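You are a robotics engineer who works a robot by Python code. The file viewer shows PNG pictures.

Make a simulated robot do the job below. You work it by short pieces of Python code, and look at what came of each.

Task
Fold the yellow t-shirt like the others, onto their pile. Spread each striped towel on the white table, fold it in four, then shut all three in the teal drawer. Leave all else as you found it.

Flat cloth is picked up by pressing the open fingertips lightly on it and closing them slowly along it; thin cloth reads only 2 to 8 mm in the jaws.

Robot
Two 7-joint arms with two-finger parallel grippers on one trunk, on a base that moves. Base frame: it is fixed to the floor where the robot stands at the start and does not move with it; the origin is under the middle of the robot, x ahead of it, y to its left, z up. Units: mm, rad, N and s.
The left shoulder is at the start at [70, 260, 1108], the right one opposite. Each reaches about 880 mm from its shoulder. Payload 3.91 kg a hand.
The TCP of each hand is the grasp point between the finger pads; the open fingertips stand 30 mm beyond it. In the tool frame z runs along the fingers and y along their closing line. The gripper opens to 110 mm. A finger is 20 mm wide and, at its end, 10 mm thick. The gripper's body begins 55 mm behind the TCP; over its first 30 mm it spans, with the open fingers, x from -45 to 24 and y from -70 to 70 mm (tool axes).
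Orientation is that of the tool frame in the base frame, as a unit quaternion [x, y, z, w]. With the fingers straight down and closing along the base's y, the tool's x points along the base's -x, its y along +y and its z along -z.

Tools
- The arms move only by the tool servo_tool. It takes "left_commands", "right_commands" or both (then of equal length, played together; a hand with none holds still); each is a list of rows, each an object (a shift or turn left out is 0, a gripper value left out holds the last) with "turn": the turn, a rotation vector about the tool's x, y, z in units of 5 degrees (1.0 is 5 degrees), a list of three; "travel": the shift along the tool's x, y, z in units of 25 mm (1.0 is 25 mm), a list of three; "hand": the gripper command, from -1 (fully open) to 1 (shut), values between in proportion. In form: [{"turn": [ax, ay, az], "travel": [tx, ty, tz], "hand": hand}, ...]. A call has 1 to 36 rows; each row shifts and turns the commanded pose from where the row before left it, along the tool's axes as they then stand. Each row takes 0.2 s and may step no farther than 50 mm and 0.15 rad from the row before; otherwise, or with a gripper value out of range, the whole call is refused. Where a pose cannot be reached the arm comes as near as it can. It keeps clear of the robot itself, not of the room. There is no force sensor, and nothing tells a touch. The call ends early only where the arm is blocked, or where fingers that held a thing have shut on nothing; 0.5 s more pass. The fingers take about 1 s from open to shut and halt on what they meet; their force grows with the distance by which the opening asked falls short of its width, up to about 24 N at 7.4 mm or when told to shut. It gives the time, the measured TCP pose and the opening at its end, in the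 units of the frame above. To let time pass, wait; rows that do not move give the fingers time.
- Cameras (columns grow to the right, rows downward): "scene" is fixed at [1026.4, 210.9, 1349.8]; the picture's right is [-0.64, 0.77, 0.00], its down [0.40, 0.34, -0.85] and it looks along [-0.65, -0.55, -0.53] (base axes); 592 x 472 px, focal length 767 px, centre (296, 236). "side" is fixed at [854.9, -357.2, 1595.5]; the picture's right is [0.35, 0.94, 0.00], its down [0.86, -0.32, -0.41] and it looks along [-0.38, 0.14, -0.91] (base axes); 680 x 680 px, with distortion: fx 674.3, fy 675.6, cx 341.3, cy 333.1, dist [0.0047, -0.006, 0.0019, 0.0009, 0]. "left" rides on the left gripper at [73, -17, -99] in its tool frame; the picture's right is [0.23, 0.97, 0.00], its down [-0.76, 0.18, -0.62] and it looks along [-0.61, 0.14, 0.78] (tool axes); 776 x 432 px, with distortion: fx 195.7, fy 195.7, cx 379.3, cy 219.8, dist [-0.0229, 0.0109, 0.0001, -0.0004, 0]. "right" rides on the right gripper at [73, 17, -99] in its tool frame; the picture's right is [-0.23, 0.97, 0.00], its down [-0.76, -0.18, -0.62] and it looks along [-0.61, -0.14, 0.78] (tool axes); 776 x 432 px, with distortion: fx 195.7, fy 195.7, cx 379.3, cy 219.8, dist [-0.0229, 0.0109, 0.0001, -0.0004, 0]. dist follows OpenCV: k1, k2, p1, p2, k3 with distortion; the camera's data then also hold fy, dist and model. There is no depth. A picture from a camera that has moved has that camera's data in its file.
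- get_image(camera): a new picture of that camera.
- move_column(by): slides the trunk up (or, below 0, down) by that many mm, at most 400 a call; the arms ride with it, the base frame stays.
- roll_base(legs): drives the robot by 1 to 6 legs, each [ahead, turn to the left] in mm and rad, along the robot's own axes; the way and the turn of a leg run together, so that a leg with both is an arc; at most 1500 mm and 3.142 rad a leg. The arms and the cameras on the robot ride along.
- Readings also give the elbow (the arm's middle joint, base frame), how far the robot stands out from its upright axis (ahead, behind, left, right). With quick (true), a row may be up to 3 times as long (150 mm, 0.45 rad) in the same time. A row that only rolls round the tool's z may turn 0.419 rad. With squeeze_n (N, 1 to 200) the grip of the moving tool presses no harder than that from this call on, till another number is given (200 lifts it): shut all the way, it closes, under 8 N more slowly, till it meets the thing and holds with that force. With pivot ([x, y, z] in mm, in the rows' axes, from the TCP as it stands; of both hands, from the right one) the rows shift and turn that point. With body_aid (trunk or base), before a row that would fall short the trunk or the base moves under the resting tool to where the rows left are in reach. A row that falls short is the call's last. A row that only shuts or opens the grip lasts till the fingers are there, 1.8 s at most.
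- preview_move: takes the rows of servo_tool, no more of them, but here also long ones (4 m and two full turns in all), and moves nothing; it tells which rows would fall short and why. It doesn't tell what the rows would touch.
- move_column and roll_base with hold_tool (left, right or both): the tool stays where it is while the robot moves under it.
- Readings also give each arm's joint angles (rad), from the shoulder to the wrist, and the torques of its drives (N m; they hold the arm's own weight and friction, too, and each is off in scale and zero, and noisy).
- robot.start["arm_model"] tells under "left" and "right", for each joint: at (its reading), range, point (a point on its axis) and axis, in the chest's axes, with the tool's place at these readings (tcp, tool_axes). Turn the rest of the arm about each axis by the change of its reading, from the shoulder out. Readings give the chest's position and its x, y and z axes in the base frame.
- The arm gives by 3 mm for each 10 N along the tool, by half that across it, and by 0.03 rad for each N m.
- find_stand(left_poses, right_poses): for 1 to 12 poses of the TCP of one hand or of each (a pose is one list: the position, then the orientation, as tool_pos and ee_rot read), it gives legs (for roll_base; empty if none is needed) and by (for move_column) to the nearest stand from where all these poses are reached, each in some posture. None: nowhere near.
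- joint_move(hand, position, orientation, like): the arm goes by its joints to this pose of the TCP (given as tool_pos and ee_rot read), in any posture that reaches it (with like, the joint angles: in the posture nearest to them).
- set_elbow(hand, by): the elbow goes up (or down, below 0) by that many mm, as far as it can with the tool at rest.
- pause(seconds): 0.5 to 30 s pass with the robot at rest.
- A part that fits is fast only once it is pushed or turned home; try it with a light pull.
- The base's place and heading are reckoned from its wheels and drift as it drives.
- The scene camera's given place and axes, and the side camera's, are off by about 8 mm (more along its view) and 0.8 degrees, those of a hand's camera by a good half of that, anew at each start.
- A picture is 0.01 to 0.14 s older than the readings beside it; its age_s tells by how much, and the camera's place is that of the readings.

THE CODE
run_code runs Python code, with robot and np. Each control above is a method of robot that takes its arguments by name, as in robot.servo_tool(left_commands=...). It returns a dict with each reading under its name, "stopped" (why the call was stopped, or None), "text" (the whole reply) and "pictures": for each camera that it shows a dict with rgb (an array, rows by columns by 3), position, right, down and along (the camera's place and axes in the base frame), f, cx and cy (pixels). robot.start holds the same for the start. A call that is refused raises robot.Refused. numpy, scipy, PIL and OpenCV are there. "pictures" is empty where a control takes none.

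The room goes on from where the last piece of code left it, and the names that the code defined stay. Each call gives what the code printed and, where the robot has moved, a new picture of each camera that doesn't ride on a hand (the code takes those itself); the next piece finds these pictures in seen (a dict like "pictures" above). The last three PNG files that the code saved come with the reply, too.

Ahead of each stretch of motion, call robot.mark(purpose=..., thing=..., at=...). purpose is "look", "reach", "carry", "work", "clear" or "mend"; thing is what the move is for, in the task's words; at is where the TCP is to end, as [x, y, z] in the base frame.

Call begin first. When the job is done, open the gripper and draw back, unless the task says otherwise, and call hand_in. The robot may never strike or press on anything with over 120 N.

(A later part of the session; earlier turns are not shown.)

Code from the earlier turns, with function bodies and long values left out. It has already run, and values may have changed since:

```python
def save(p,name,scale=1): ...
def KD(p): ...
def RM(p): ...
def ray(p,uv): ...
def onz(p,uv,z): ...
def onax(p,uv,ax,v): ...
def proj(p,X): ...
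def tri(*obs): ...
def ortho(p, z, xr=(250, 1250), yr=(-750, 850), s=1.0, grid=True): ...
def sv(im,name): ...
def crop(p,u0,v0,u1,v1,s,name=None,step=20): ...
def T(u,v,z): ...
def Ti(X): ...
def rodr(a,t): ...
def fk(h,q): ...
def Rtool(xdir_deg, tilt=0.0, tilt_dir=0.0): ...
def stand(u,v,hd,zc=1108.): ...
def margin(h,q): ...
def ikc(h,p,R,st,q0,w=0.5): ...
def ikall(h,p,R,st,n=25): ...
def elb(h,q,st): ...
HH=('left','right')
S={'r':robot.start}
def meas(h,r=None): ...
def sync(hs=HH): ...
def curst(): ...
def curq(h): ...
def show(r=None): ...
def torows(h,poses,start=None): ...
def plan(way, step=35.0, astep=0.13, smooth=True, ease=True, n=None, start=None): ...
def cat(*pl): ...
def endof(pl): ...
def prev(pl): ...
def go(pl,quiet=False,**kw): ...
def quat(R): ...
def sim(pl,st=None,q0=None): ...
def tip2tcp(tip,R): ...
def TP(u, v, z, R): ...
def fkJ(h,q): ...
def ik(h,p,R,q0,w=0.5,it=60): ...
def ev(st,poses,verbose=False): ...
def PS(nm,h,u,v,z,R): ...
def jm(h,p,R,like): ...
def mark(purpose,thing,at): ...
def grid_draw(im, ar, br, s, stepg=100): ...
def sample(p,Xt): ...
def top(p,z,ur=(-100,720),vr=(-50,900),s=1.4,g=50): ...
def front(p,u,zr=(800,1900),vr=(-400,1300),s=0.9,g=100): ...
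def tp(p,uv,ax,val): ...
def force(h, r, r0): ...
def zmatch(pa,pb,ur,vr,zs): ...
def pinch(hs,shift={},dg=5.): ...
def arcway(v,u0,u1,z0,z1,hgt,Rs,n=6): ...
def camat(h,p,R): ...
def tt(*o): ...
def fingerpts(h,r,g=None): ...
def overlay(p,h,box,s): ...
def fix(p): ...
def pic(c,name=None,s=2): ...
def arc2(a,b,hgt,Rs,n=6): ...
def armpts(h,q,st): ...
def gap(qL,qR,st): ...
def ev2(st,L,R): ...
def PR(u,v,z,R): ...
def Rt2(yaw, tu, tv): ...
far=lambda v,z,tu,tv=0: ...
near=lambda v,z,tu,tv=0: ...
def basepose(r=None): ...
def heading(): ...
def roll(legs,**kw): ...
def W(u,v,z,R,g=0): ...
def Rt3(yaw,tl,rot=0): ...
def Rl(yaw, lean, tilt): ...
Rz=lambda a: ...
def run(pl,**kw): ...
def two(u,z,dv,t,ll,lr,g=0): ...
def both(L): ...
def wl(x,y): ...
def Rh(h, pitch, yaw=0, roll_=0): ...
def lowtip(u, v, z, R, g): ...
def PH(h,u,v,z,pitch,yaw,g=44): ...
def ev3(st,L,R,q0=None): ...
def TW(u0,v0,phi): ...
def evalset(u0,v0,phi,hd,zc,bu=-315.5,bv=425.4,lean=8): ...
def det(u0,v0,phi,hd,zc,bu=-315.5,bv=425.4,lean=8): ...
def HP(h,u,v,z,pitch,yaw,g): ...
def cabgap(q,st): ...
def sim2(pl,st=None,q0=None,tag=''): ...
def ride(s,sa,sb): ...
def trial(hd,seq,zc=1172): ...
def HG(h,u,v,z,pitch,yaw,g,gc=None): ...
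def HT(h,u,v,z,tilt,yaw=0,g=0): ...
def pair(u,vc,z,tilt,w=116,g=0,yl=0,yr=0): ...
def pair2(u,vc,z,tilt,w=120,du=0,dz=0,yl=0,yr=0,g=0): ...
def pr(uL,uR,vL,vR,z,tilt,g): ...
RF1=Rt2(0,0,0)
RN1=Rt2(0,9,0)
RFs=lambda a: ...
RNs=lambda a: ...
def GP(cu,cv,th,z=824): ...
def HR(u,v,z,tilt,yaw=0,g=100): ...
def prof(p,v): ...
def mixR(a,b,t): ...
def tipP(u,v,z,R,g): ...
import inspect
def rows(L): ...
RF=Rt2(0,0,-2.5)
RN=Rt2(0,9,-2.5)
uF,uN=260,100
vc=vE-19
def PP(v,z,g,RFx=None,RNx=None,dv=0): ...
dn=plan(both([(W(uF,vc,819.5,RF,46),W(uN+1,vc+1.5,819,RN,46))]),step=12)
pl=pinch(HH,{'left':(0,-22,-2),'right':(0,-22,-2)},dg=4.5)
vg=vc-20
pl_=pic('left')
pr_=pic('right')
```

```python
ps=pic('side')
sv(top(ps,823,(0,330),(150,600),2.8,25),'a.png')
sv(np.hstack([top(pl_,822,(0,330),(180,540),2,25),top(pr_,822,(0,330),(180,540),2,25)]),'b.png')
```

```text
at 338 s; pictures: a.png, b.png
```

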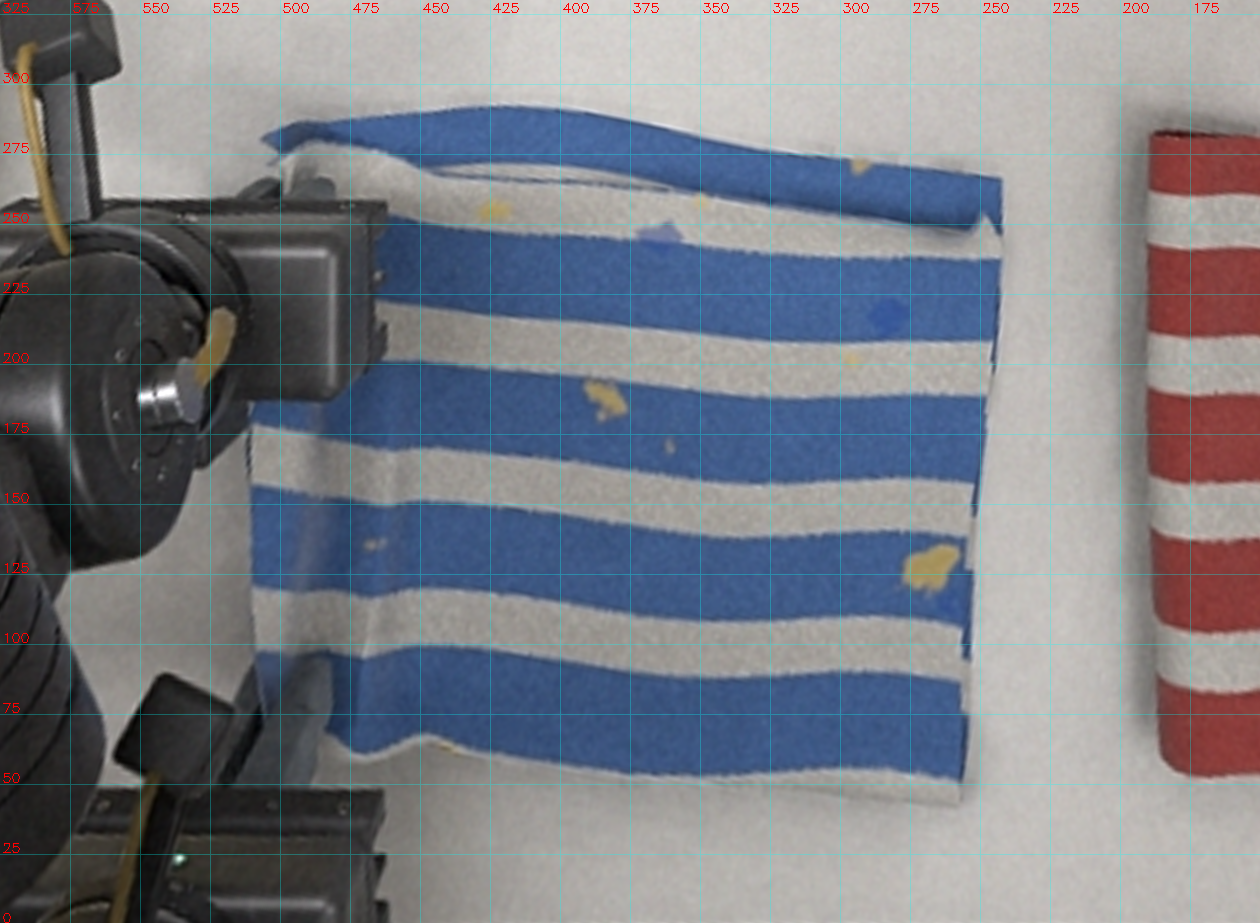

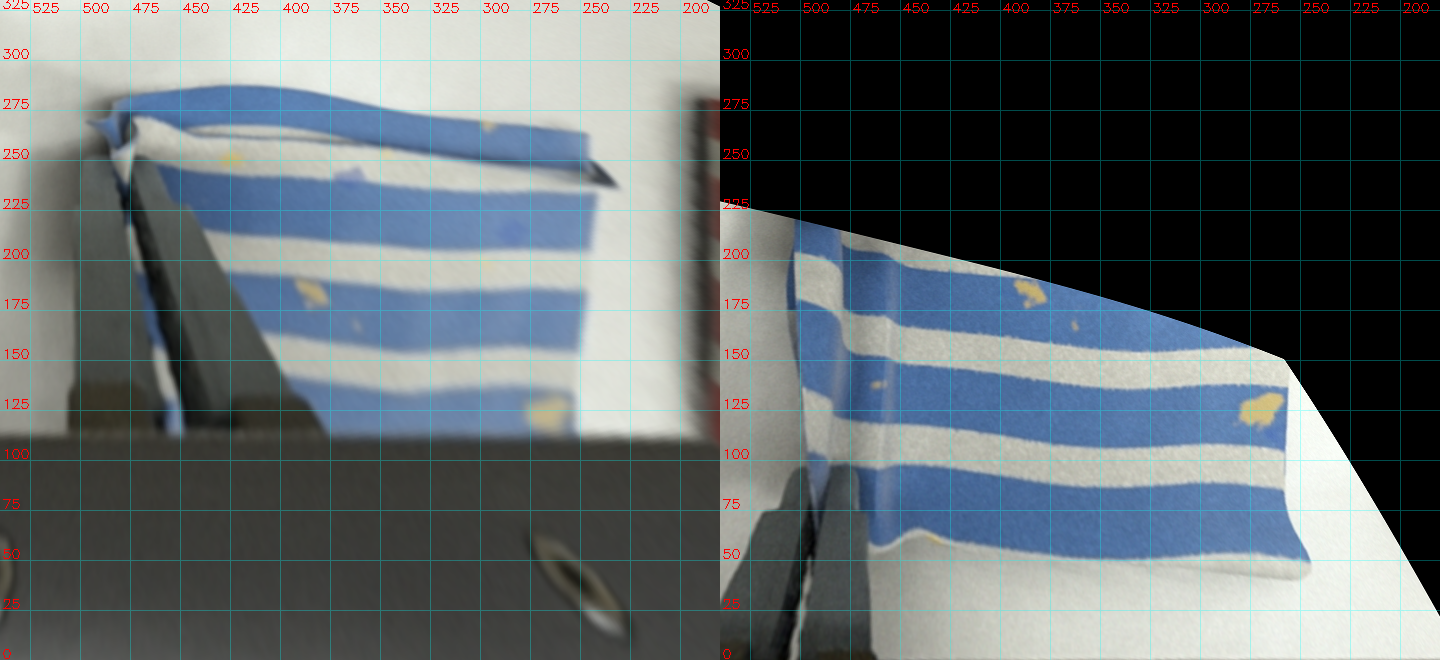

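```python
def PQ(f,v,z,g=0,dv=None):
    yaw=-3*f
    return (W(uF-24*f,v,z,Rz(yaw)@RF1,g),W(uN+1-24*f,v+(9*f if dv is None else dv),z,Rz(yaw)@RN1,g))
up=plan(both([PQ(0.15,454,898),PQ(0.42,402,925)]),step=28)
q=sim2(up,tag='up')
lay=plan(both([PQ(0.52,381,923),PQ(0.66,352,901),PQ(0.84,315,867),PQ(0.96,292,845)]),step=24,start=endof(up))
sim2(lay,stand(-306.6,422.6,-19,1172),q,tag='lay')
mark('work','blue striped towel: fold 2',TP(uF-24,292,845,RF1))
run(up,quiet=True)
r=roll([[0,np.radians(-19-heading())]],hold_tool='both');print(heading())
lay=plan(both([PQ(0.52,381,923),PQ(0.66,352,901),PQ(0.84,315,867),PQ(0.96,292,845)]),step=24)
run(lay)
ps=pic('side');pl_=pic('left');pr_=pic('right')
sv(top(ps,826,(0,330),(150,600),2.8,25),'a.png')
sv(np.hstack([top(pl_,823,(0,330),(180,460),2.5,25),top(pr_,823,(0,330),(180,460),2.5,25)]),'b.png')
sv(np.vstack([np.asarray(pl_['rgb']),np.asarray(pr_['rgb'])]).astype(np.uint8),'c.png')
```

```text
up cab 196 gap 33 | l e0 m0.14(j2) [1.92, -0.26, -2.1, 1.17, -1.12, 0.55, -0.2] elb[96, 587, 1282] | r e0 m0.22(j2) [2.07, -0.0, -1.97, 2.21, -1.07, 0.06, 0.68] elb[118, 221, 1344]
lay cab 236 gap 33 | l e0 m0.39(j5) [1.81, 0.01, -2.16, 1.44, -1.02, 0.31, 0.16] elb[188, 504, 1245] | r e0 m0.11(j2) [1.83, -0.11, -2.01, 2.02, -1.08, -0.11, 0.23] elb[41, 101, 1256]
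preview 6 rows: every row is in reach
-18.300903709687937
preview 8 rows: every row is in reach
left T [236.5 291.9 875.2] err [-0.4 -0.1  0.2] rot 0.4 open 5.5 q [1.79, 0.01, -2.12, 1.43, -1.05, 0.29, 0.13] elb [ 190.  507. 1240.] tq [21.12, 0.18, 6.36, -2.04, 0.01, -0.19, -0.16]
right T [ 73.  300.4 876. ] err [-0.3 -0.5 -0.2] rot 0.2 open 3.9 q [1.82, -0.1, -2.0, 2.04, -1.1, -0.12, 0.26] elb [  46.  100. 1254.] tq [19.09, 1.32, 5.81, -0.96, -0.23, -0.21, 0.1]
t 345.9 base [-305.1  422.2] -18.3 chest z 1172.8
at 346 s; pictures: scene, side, a.png, b.png, c.png
```

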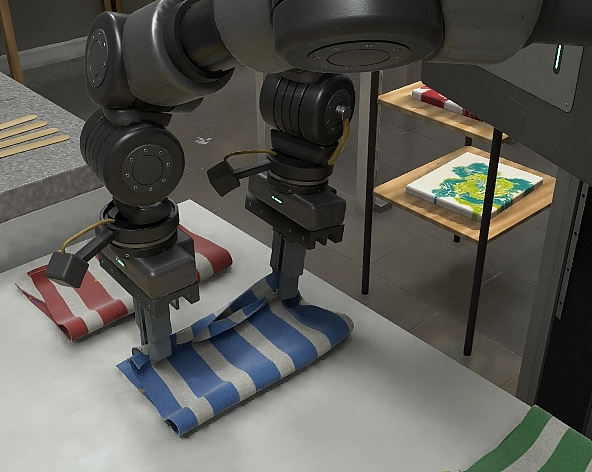

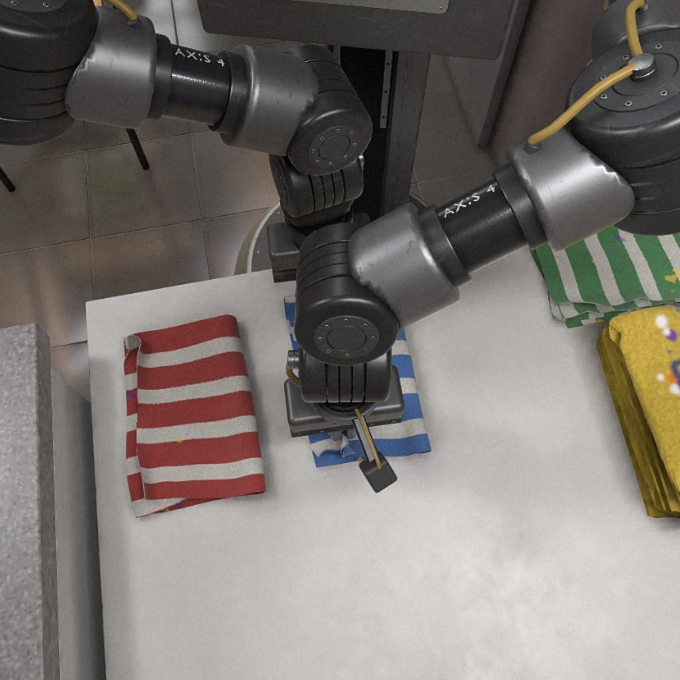

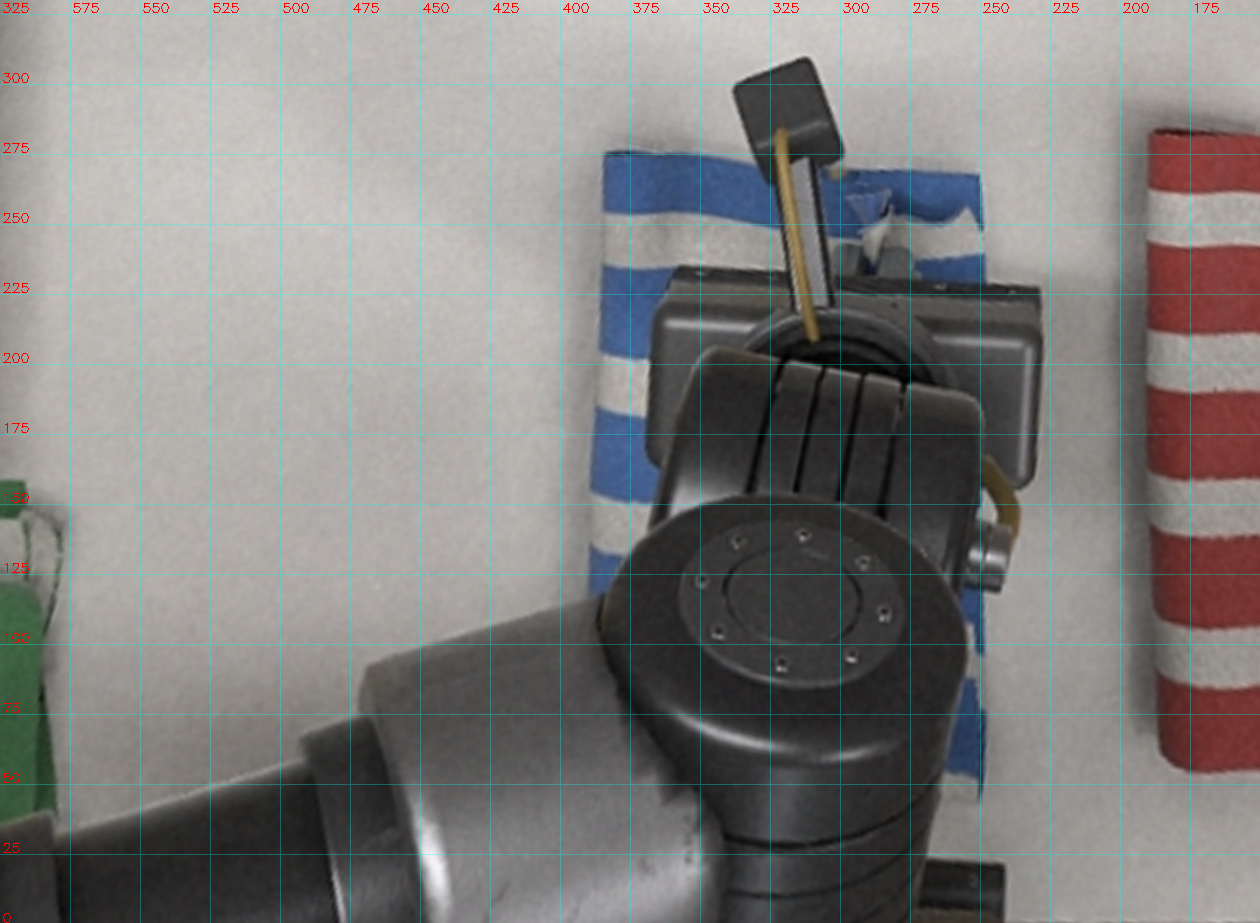

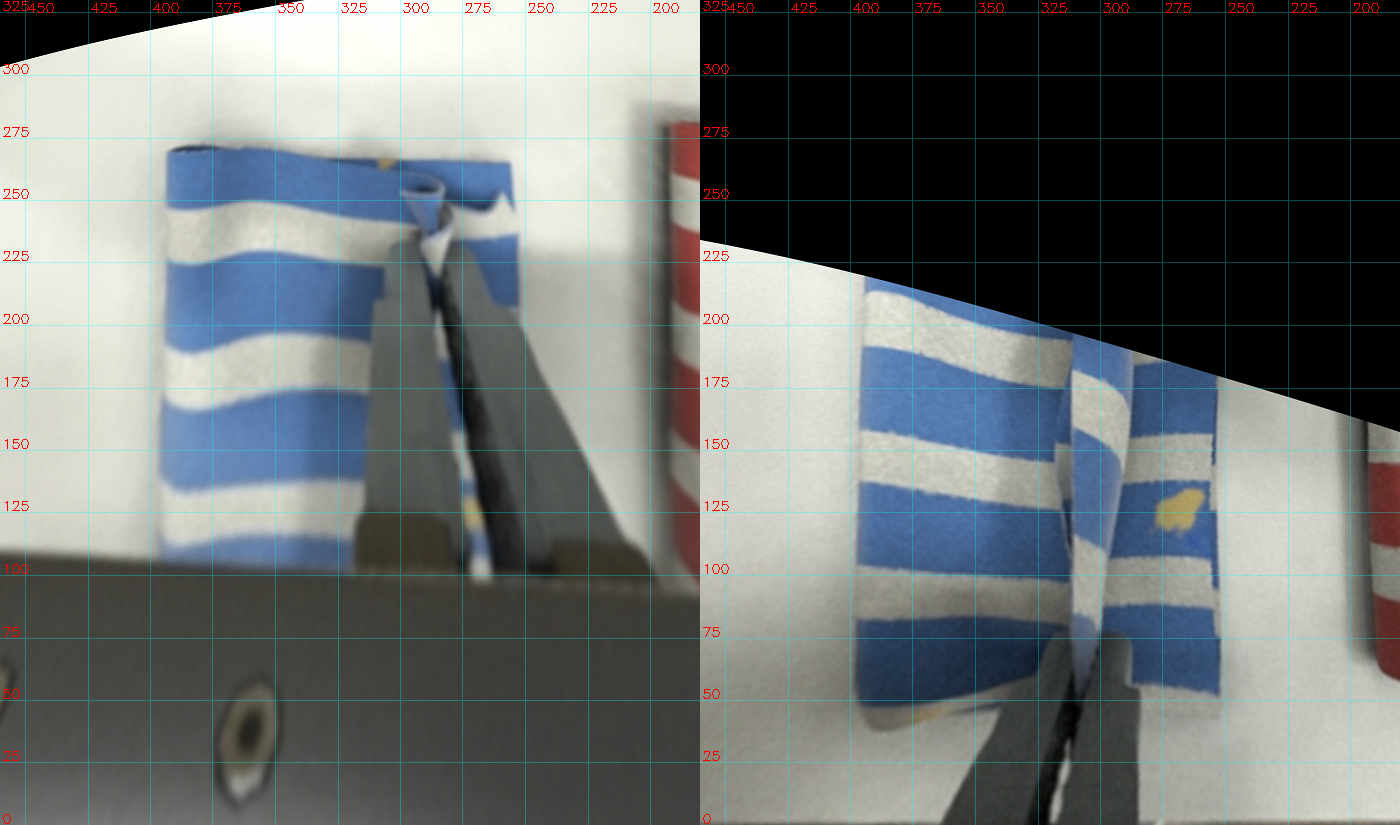

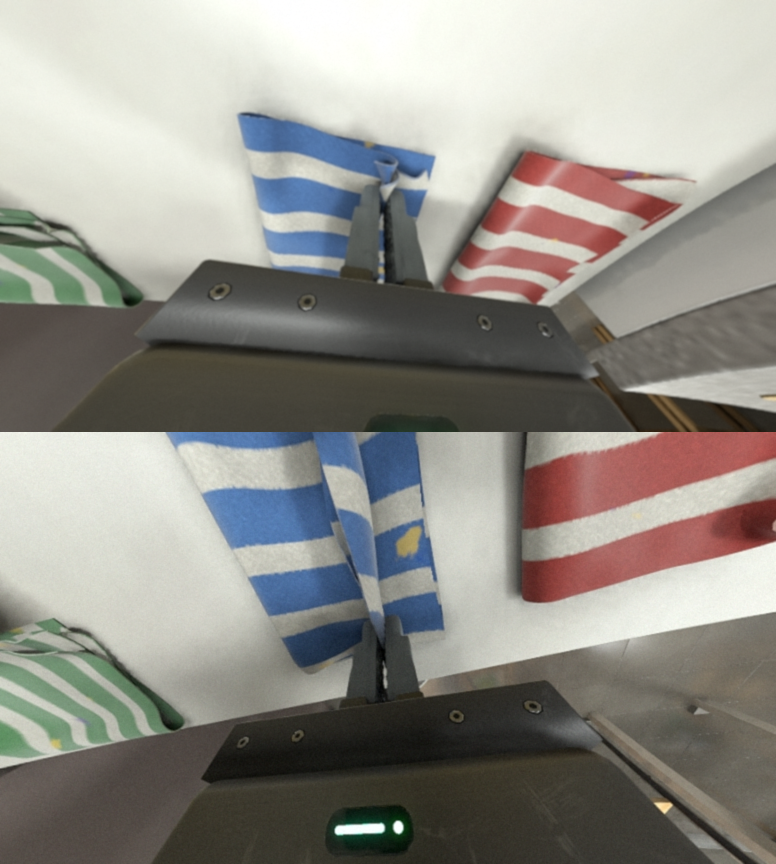

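```python
RFb=Rz(-2)@RF1;RNb=Rz(-2)@RN1
def PZ(dv,z,g): return (W(239,289+dv,z,RFb,g),W(75,294+dv,z,RNb,g))
p1=plan(both([PZ(0,836,0)]),step=8,ease=False)
p2=both([PZ(-4,836,14),PZ(-11,836,28),PZ(-14,836,30),PZ(-14,836,30)])
run(cat(p1,p2),quiet=True)
mark('clear','blue striped towel',TP(239,228,890,RFb))
p3=plan(both([PZ(-32,833,30),PZ(-50,831,30),PZ(-60,838,30),PZ(-62,862,32),PZ(-62,895,36)]),step=16)
sim2(p3,tag='sweep')
run(p3)
ps=pic('side');pl_=pic('left');pr_=pic('right')
sv(top(ps,826,(0,330),(150,600),2.8,25),'a.png')
crop(pic('scene'),90,230,390,460,3.6,'b.png')
sv(np.vstack([np.asarray(pl_['rgb']),np.asarray(pr_['rgb'])]).astype(np.uint8),'c.png')
```

```text
preview 6 rows: every row is in reach
sweep cab 236 gap 38 | l e0 m0.22(j2) [1.85, -0.17, -2.12, 1.17, -1.11, 0.49, 0.09] elb[154, 447, 1260] | r e0 m0.34(j4) [1.97, 0.1, -2.01, 2.18, -1.05, -0.04, 0.16] elb[13, 32, 1307]
preview 8 rows: every row is in reach
left T [238.2 226.8 925.3] err [-0.8 -0.2  0.3] rot 0.2 open 35.9 q [1.85, -0.17, -2.12, 1.17, -1.11, 0.48, 0.09] elb [ 154.  447. 1261.] tq [21.77, 1.14, 6.21, -2.82, -0.15, -0.19, -0.06]
right T [ 69.9 232.1 926.4] err [-0.4 -0.   0.2] rot 0.2 open 35.6 q [1.96, 0.1, -2.0, 2.18, -1.07, -0.05, 0.16] elb [  14.   29. 1303.] tq [19.83, 1.95, 5.53, -0.7, -0.15, -0.28, 0.12]
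t 349.6 base [-305.1  422.2] -18.3 chest z 1173.3
at 350 s; pictures: scene, side, a.png, b.png, c.png
```

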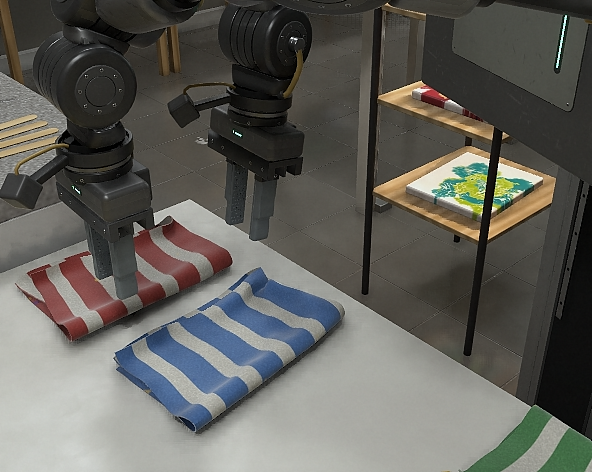

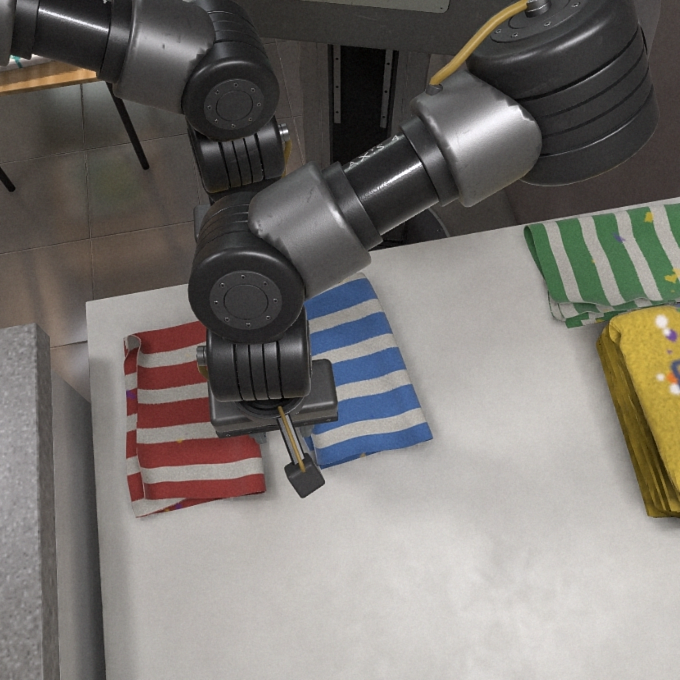

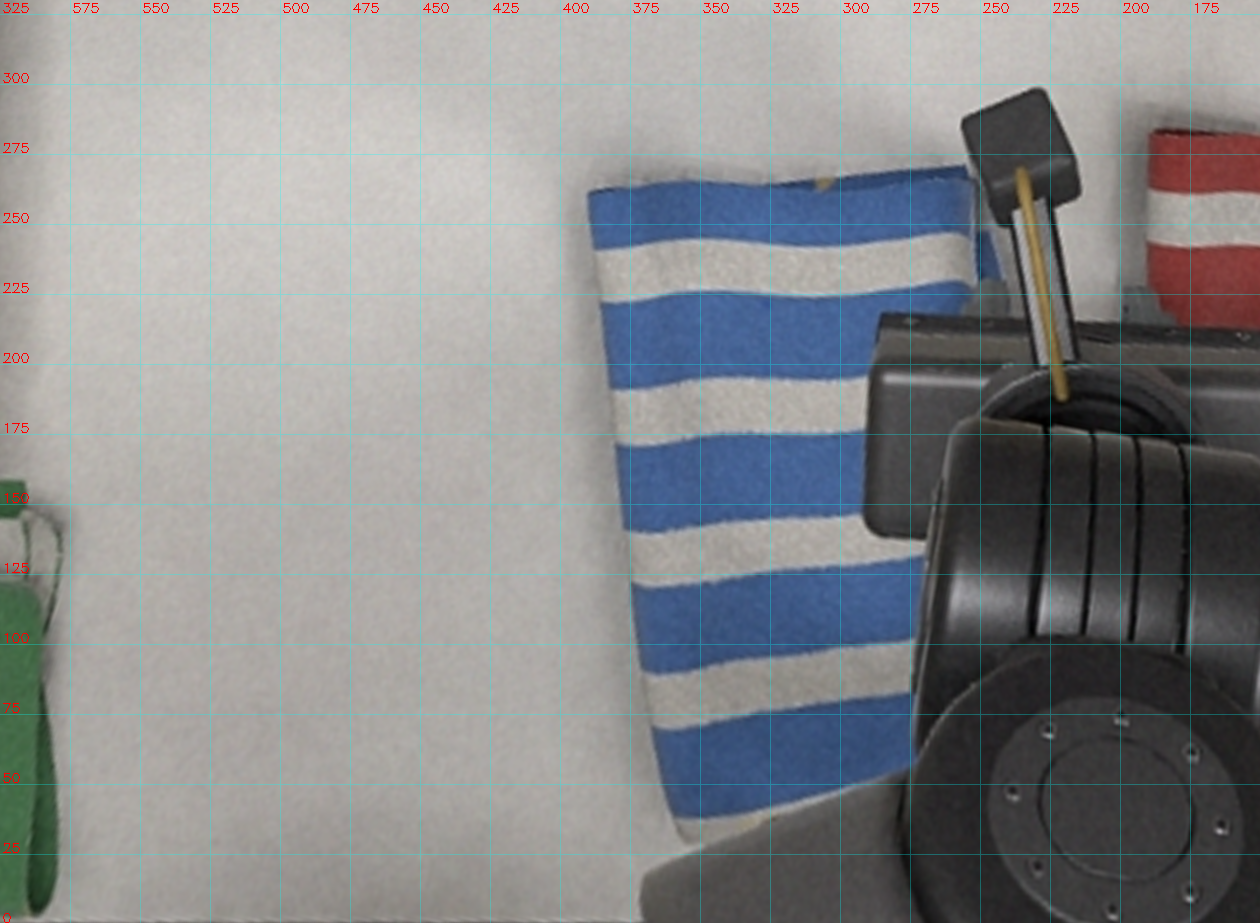

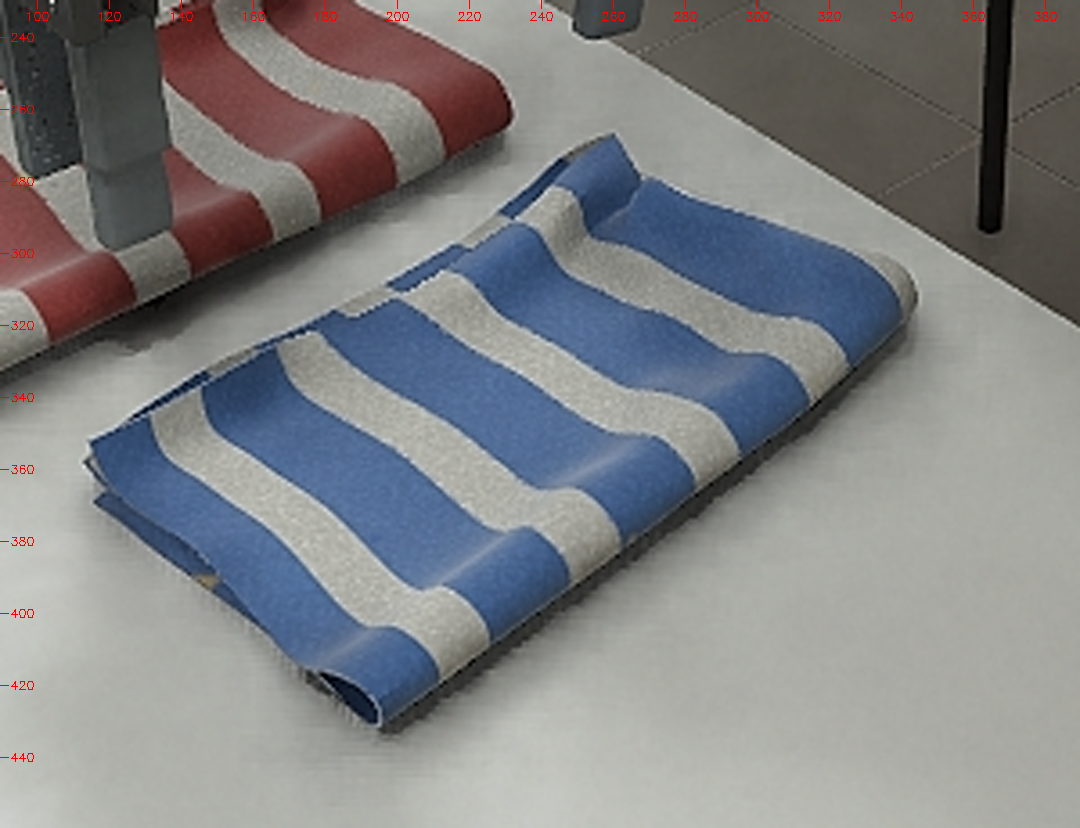

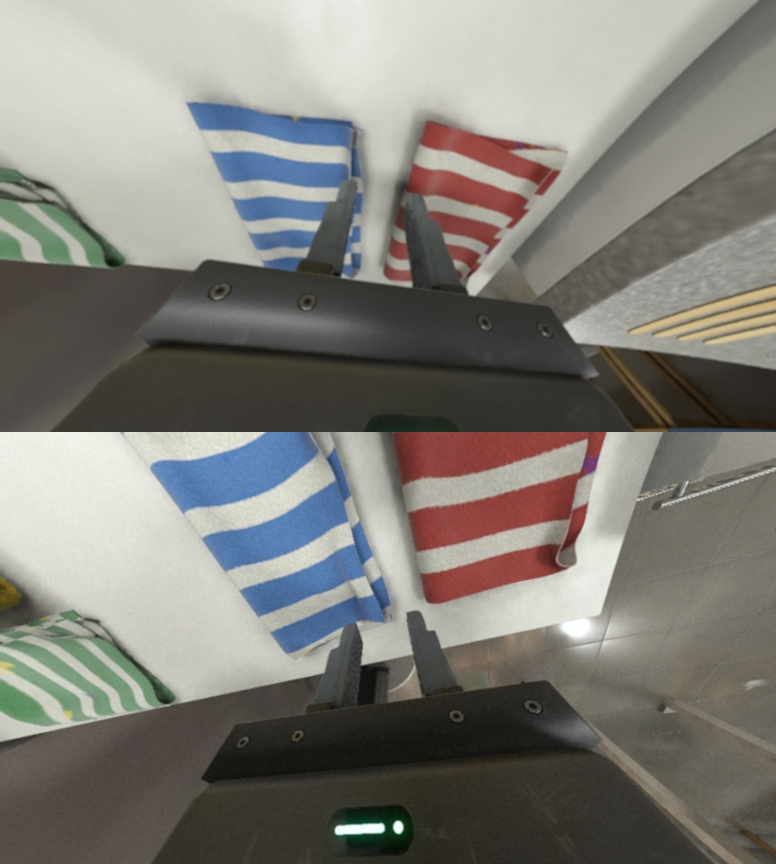

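```python
sv(np.hstack([top(pl_,826,(0,330),(0,420),2,25),top(pr_,826,(0,330),(0,420),2,25)]),'a.png')
crop(pl_,170,90,420,280,4,'b.png')
crop(pr_,140,0,440,240,3.6,'c.png')
```

```text
at 350 s; pictures: a.png, b.png, c.png
```

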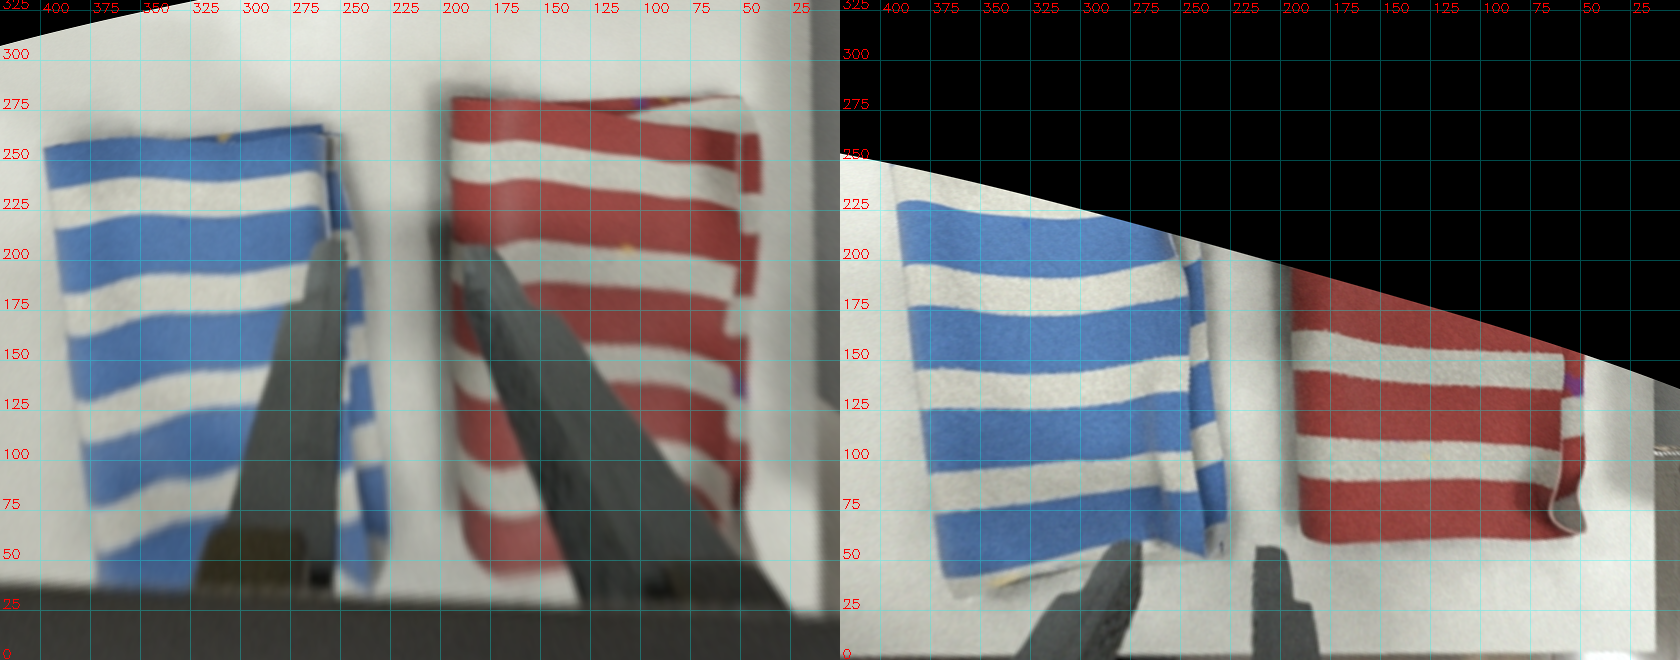

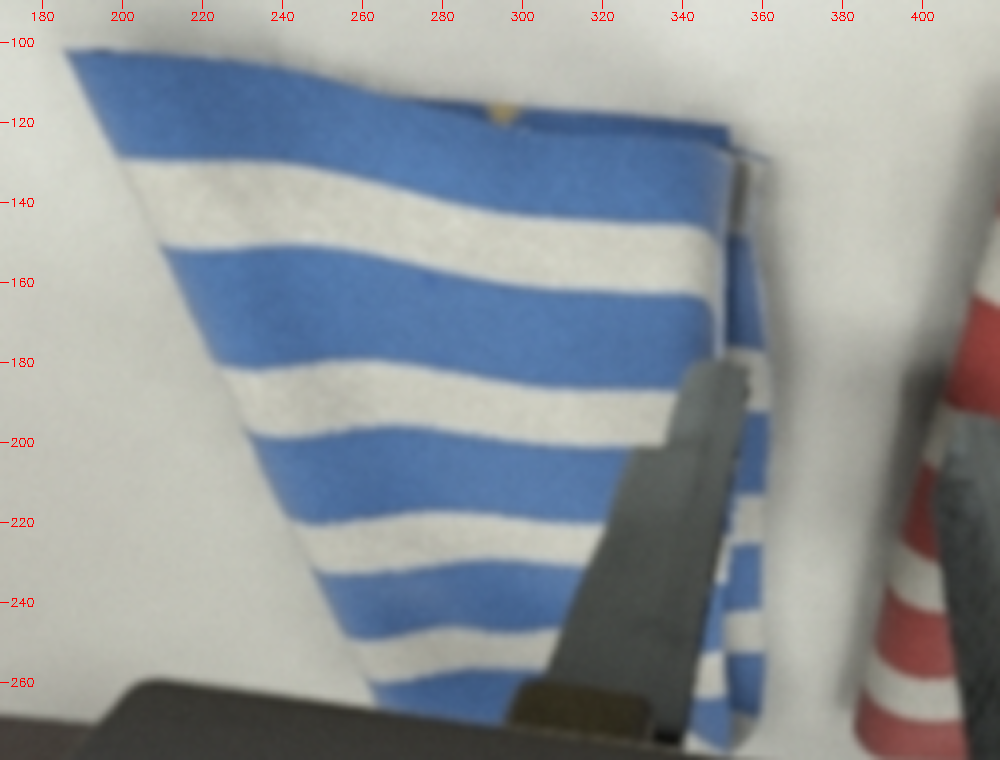

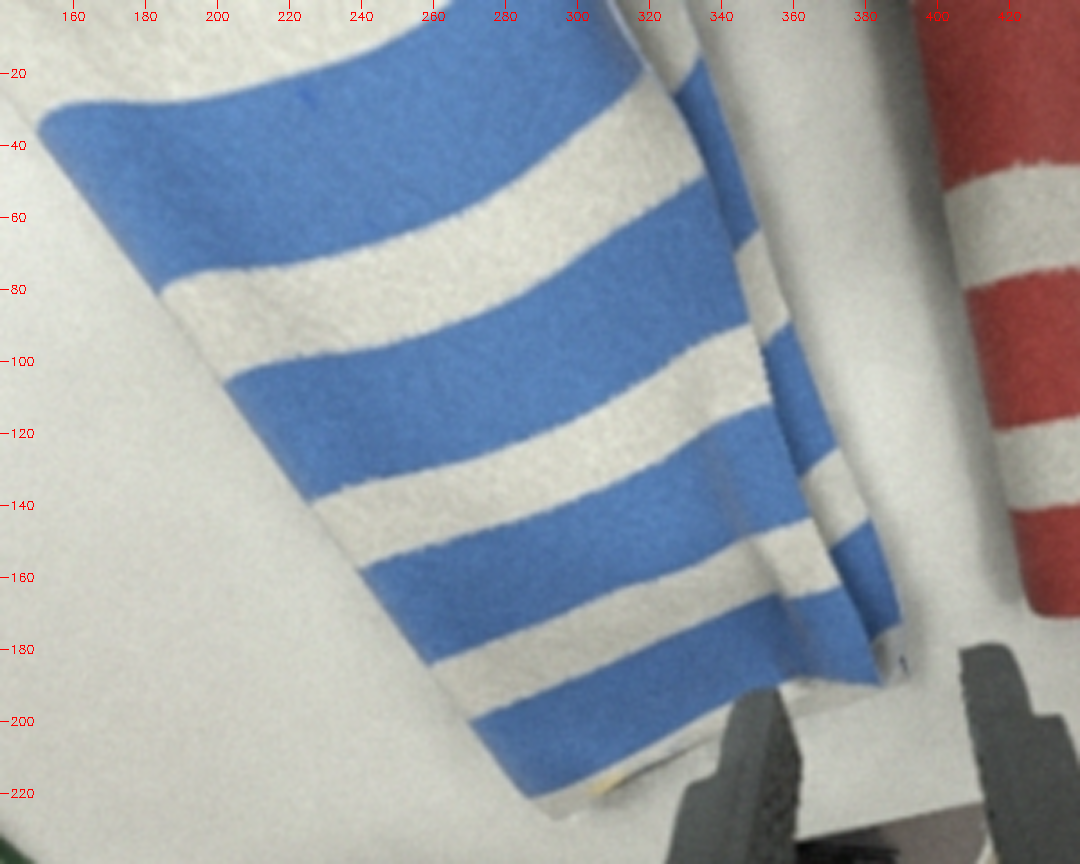

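```python
am=robot.start['arm_model']
for h in HH:
    print(h,{k:(v if k!='joints' else None) for k,v in am[h].items()} if isinstance(am[h],dict) else type(am[h]))
print(S['r']['text'])
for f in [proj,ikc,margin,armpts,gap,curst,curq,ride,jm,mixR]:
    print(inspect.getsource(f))
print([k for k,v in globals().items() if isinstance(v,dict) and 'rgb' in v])
pc=pic('scene');save(pc,'b.png',2)
```

```text
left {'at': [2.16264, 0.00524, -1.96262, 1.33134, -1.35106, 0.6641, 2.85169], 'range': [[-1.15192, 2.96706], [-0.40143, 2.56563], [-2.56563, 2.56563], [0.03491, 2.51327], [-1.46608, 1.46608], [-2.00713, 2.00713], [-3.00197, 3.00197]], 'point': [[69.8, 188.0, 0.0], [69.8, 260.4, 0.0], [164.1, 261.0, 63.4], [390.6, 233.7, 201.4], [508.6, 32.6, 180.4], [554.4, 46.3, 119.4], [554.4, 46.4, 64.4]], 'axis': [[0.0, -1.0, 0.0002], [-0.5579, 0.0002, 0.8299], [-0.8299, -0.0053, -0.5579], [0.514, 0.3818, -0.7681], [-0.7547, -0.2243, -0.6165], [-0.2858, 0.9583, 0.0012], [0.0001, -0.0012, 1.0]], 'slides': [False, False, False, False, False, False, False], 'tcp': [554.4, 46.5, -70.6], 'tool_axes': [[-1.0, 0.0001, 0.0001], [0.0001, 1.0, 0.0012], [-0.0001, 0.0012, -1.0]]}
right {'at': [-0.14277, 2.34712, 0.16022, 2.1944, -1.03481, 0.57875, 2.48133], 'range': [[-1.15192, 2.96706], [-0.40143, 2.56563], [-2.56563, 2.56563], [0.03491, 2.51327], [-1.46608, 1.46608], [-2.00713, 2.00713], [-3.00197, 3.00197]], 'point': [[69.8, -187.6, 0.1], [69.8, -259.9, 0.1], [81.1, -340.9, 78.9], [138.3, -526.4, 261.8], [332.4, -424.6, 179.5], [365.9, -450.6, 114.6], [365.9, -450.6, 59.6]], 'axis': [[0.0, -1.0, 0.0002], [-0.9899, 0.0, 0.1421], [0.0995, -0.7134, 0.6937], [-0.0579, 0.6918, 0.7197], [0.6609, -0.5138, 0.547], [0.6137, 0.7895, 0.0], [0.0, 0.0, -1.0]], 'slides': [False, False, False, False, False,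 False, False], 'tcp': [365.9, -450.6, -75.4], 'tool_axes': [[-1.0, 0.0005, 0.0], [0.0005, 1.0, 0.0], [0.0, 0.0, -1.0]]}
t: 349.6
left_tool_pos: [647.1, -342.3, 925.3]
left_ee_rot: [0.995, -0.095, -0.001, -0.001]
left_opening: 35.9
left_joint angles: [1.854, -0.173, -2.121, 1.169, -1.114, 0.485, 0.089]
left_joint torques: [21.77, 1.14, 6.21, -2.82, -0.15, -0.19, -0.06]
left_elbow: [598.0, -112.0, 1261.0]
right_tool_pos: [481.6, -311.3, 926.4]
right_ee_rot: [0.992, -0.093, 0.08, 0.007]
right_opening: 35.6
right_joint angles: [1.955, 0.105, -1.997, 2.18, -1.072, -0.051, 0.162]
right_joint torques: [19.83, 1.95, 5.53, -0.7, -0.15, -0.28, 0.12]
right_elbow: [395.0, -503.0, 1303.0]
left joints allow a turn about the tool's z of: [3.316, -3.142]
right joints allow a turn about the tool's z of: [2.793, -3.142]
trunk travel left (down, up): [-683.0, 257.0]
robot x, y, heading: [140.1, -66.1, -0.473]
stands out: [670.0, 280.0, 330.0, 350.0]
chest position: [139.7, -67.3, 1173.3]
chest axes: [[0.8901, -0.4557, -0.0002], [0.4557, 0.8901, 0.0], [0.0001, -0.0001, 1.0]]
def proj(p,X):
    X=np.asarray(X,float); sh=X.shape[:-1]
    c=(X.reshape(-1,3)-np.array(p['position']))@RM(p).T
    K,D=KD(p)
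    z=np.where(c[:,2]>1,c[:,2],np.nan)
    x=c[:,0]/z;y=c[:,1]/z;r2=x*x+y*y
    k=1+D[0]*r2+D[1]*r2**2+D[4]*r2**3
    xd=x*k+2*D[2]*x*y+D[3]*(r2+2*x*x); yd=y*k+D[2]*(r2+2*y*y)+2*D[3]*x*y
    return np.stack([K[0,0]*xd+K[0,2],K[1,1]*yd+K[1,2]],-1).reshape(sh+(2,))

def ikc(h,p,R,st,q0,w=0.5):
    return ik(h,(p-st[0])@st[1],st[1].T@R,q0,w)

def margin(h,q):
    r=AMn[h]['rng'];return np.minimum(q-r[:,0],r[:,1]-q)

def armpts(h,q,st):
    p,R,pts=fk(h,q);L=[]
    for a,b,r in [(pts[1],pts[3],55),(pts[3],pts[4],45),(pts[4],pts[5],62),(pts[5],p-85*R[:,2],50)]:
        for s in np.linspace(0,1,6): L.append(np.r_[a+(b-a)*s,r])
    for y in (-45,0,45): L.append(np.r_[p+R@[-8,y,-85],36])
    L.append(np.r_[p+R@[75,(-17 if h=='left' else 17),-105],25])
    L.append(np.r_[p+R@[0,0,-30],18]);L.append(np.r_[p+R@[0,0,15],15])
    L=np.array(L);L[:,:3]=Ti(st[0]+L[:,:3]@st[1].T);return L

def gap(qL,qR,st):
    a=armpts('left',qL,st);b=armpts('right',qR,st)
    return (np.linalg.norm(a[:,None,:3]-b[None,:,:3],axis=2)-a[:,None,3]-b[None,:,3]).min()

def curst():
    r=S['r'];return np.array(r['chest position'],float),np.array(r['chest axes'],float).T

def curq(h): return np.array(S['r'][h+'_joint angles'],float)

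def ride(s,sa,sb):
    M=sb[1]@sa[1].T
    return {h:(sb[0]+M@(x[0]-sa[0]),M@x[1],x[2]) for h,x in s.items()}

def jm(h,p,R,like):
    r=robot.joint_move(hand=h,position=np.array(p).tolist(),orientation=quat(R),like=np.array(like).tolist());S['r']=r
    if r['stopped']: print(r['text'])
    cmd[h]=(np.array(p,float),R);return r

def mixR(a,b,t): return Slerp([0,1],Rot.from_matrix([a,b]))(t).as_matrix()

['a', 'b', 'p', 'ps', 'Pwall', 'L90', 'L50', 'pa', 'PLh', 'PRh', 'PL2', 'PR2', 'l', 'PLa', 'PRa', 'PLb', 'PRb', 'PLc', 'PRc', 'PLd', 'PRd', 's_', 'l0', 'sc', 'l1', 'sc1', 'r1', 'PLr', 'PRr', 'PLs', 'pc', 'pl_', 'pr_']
at 350 s; pictures: b.png
```

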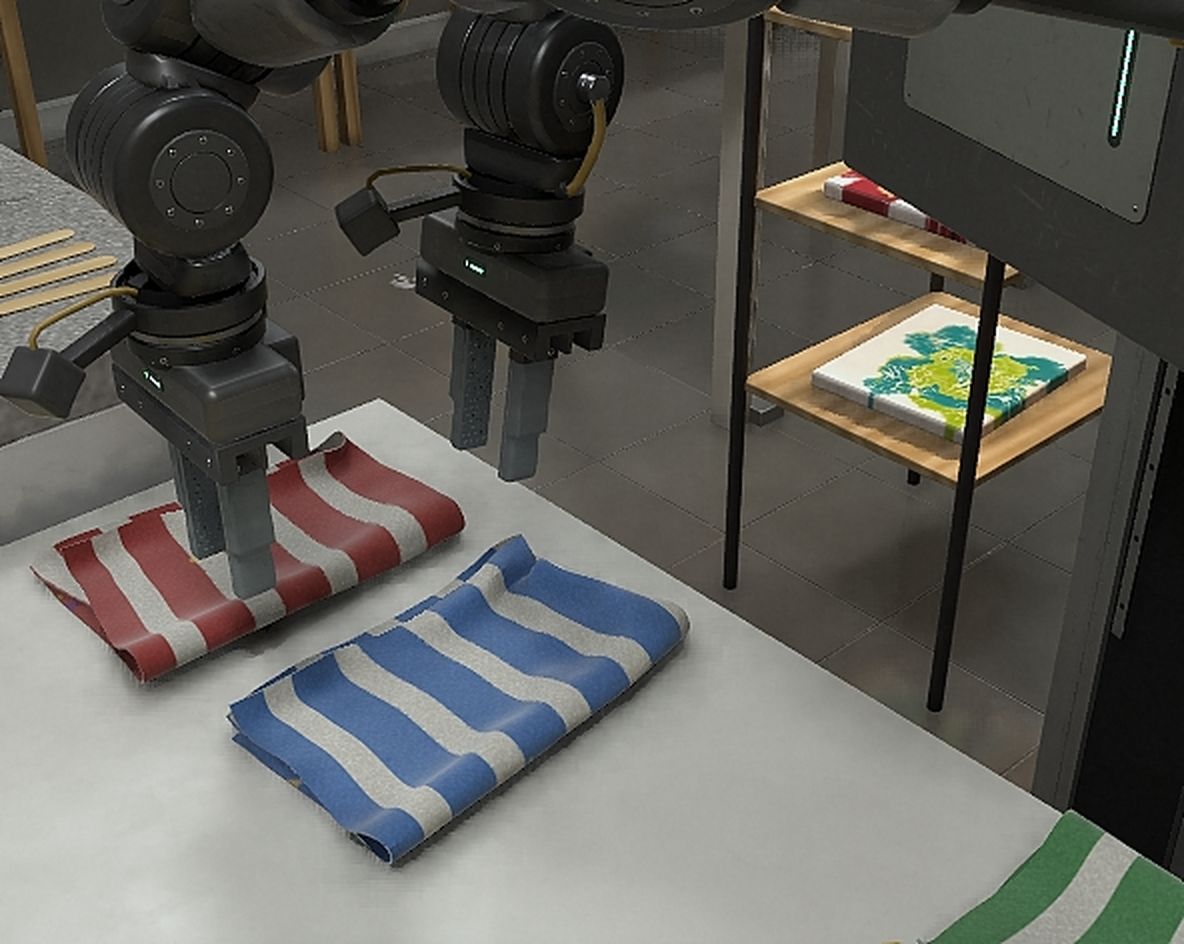

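```python
ps=pic('side')
crop(ps,170,0,560,290,3,'a.png')
st=curst()
def body(X): return (np.asarray(X)-np.r_[st[0][:2],0])@st[1]
def bray(p,uv):
    o,d=ray(p,uv);return body(o),d@st[1]
for uv in [(521,390),(556,170),(538,400),(582,180),(560,315),(423,82),(590,183)]:
    o,d=bray(pc,uv);print(uv,[(o+d*(x-o[0])/d[0]).round() for x in (0,50,100,150)])
print()
for nm in ['s_','a','b','p']:
    q=globals()[nm];print(nm,np.asarray(q['rgb']).shape,Ti(q['position']).round())
```

```text
(521, 390) [array([  0., -25., 525.]), array([ 50.,  26., 587.]), array([100.,  77., 650.]), array([150., 128., 712.])]
(556, 170) [array([  0., -44., 896.]), array([ 50.,   9., 930.]), array([100.,  61., 964.]), array([150., 114., 998.])]
(538, 400) [array([  0.,  13., 538.]), array([ 50.,  61., 599.]), array([100., 109., 660.]), array([150., 157., 722.])]
(582, 180) [array([  0.,   4., 904.]), array([ 50.,  53., 937.]), array([100., 102., 971.]), array([ 150.,  151., 1005.])]
(560, 315) [array([  0.,  18., 701.]), array([ 50.,  66., 750.]), array([100., 114., 799.]), array([150., 161., 848.])]
(423, 82) [array([   0., -380.,  901.]), array([  50., -302.,  935.]), array([ 100., -224.,  969.]), array([ 150., -146., 1002.])]
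(590, 183) [array([  0.,  18., 906.]), array([ 50.,  66., 940.]), array([100., 114., 973.]), array([ 150.,  161., 1007.])]

s_ (680, 680, 3) [ 446.  244. 1596.]
a (472, 592, 3) [ 528.  832. 1350.]
b (680, 680, 3) [ 446.  244. 1596.]
p (432, 776, 3) [ 417.  322. 1121.]
at 350 s; pictures: a.png
```

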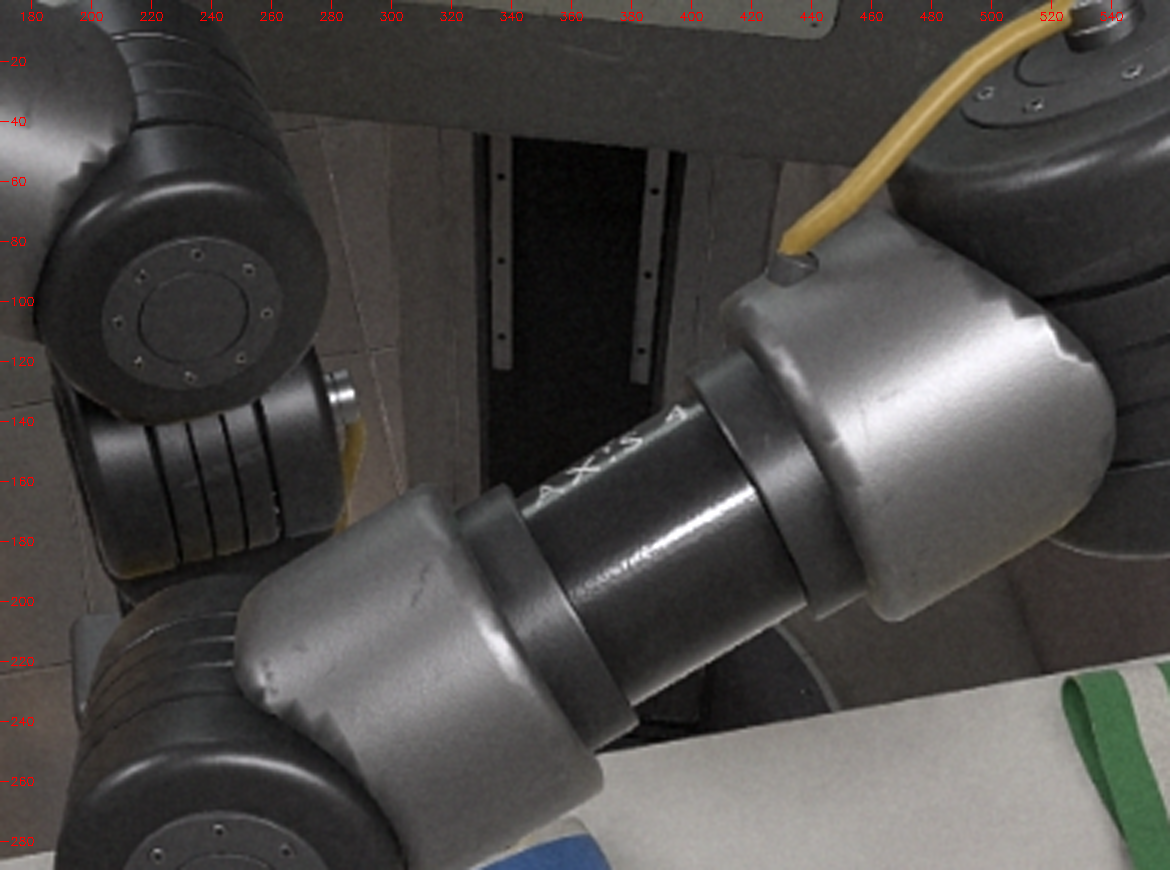

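```python
X,e=tri((pc,(559.5,318)),(ps,(337,122)));print('rail end',body(X).round(),e)
x0=body(X)[0]
for uv in [(300,60),(428,70),(305,160)]:
    o,d=bray(ps,uv);print(uv,(o+d*(x0-o[0])/d[0]).round())
for uv in [(265,37),(400,50)]:
    o,d=bray(ps,uv);print(uv,[(o+d*(x-o[0])/d[0]).round() for x in (100,130,150)])
```

```text
rail end [-65. -40. 638.] [4.0, 4.0]
(300, 60) [-65. -99. 781.]
(428, 70) [-65. 108. 783.]
(305, 160) [ -65. -103.  528.]
(265, 37) [array([ 100., -109.,  974.]), array([ 130., -101., 1002.]), array([ 150.,  -95., 1020.])]
(400, 50) [array([100.,  62., 972.]), array([ 130.,   62., 1000.]), array([ 150.,   62., 1019.])]
at 350 s; pictures: none, as the robot has not moved
```

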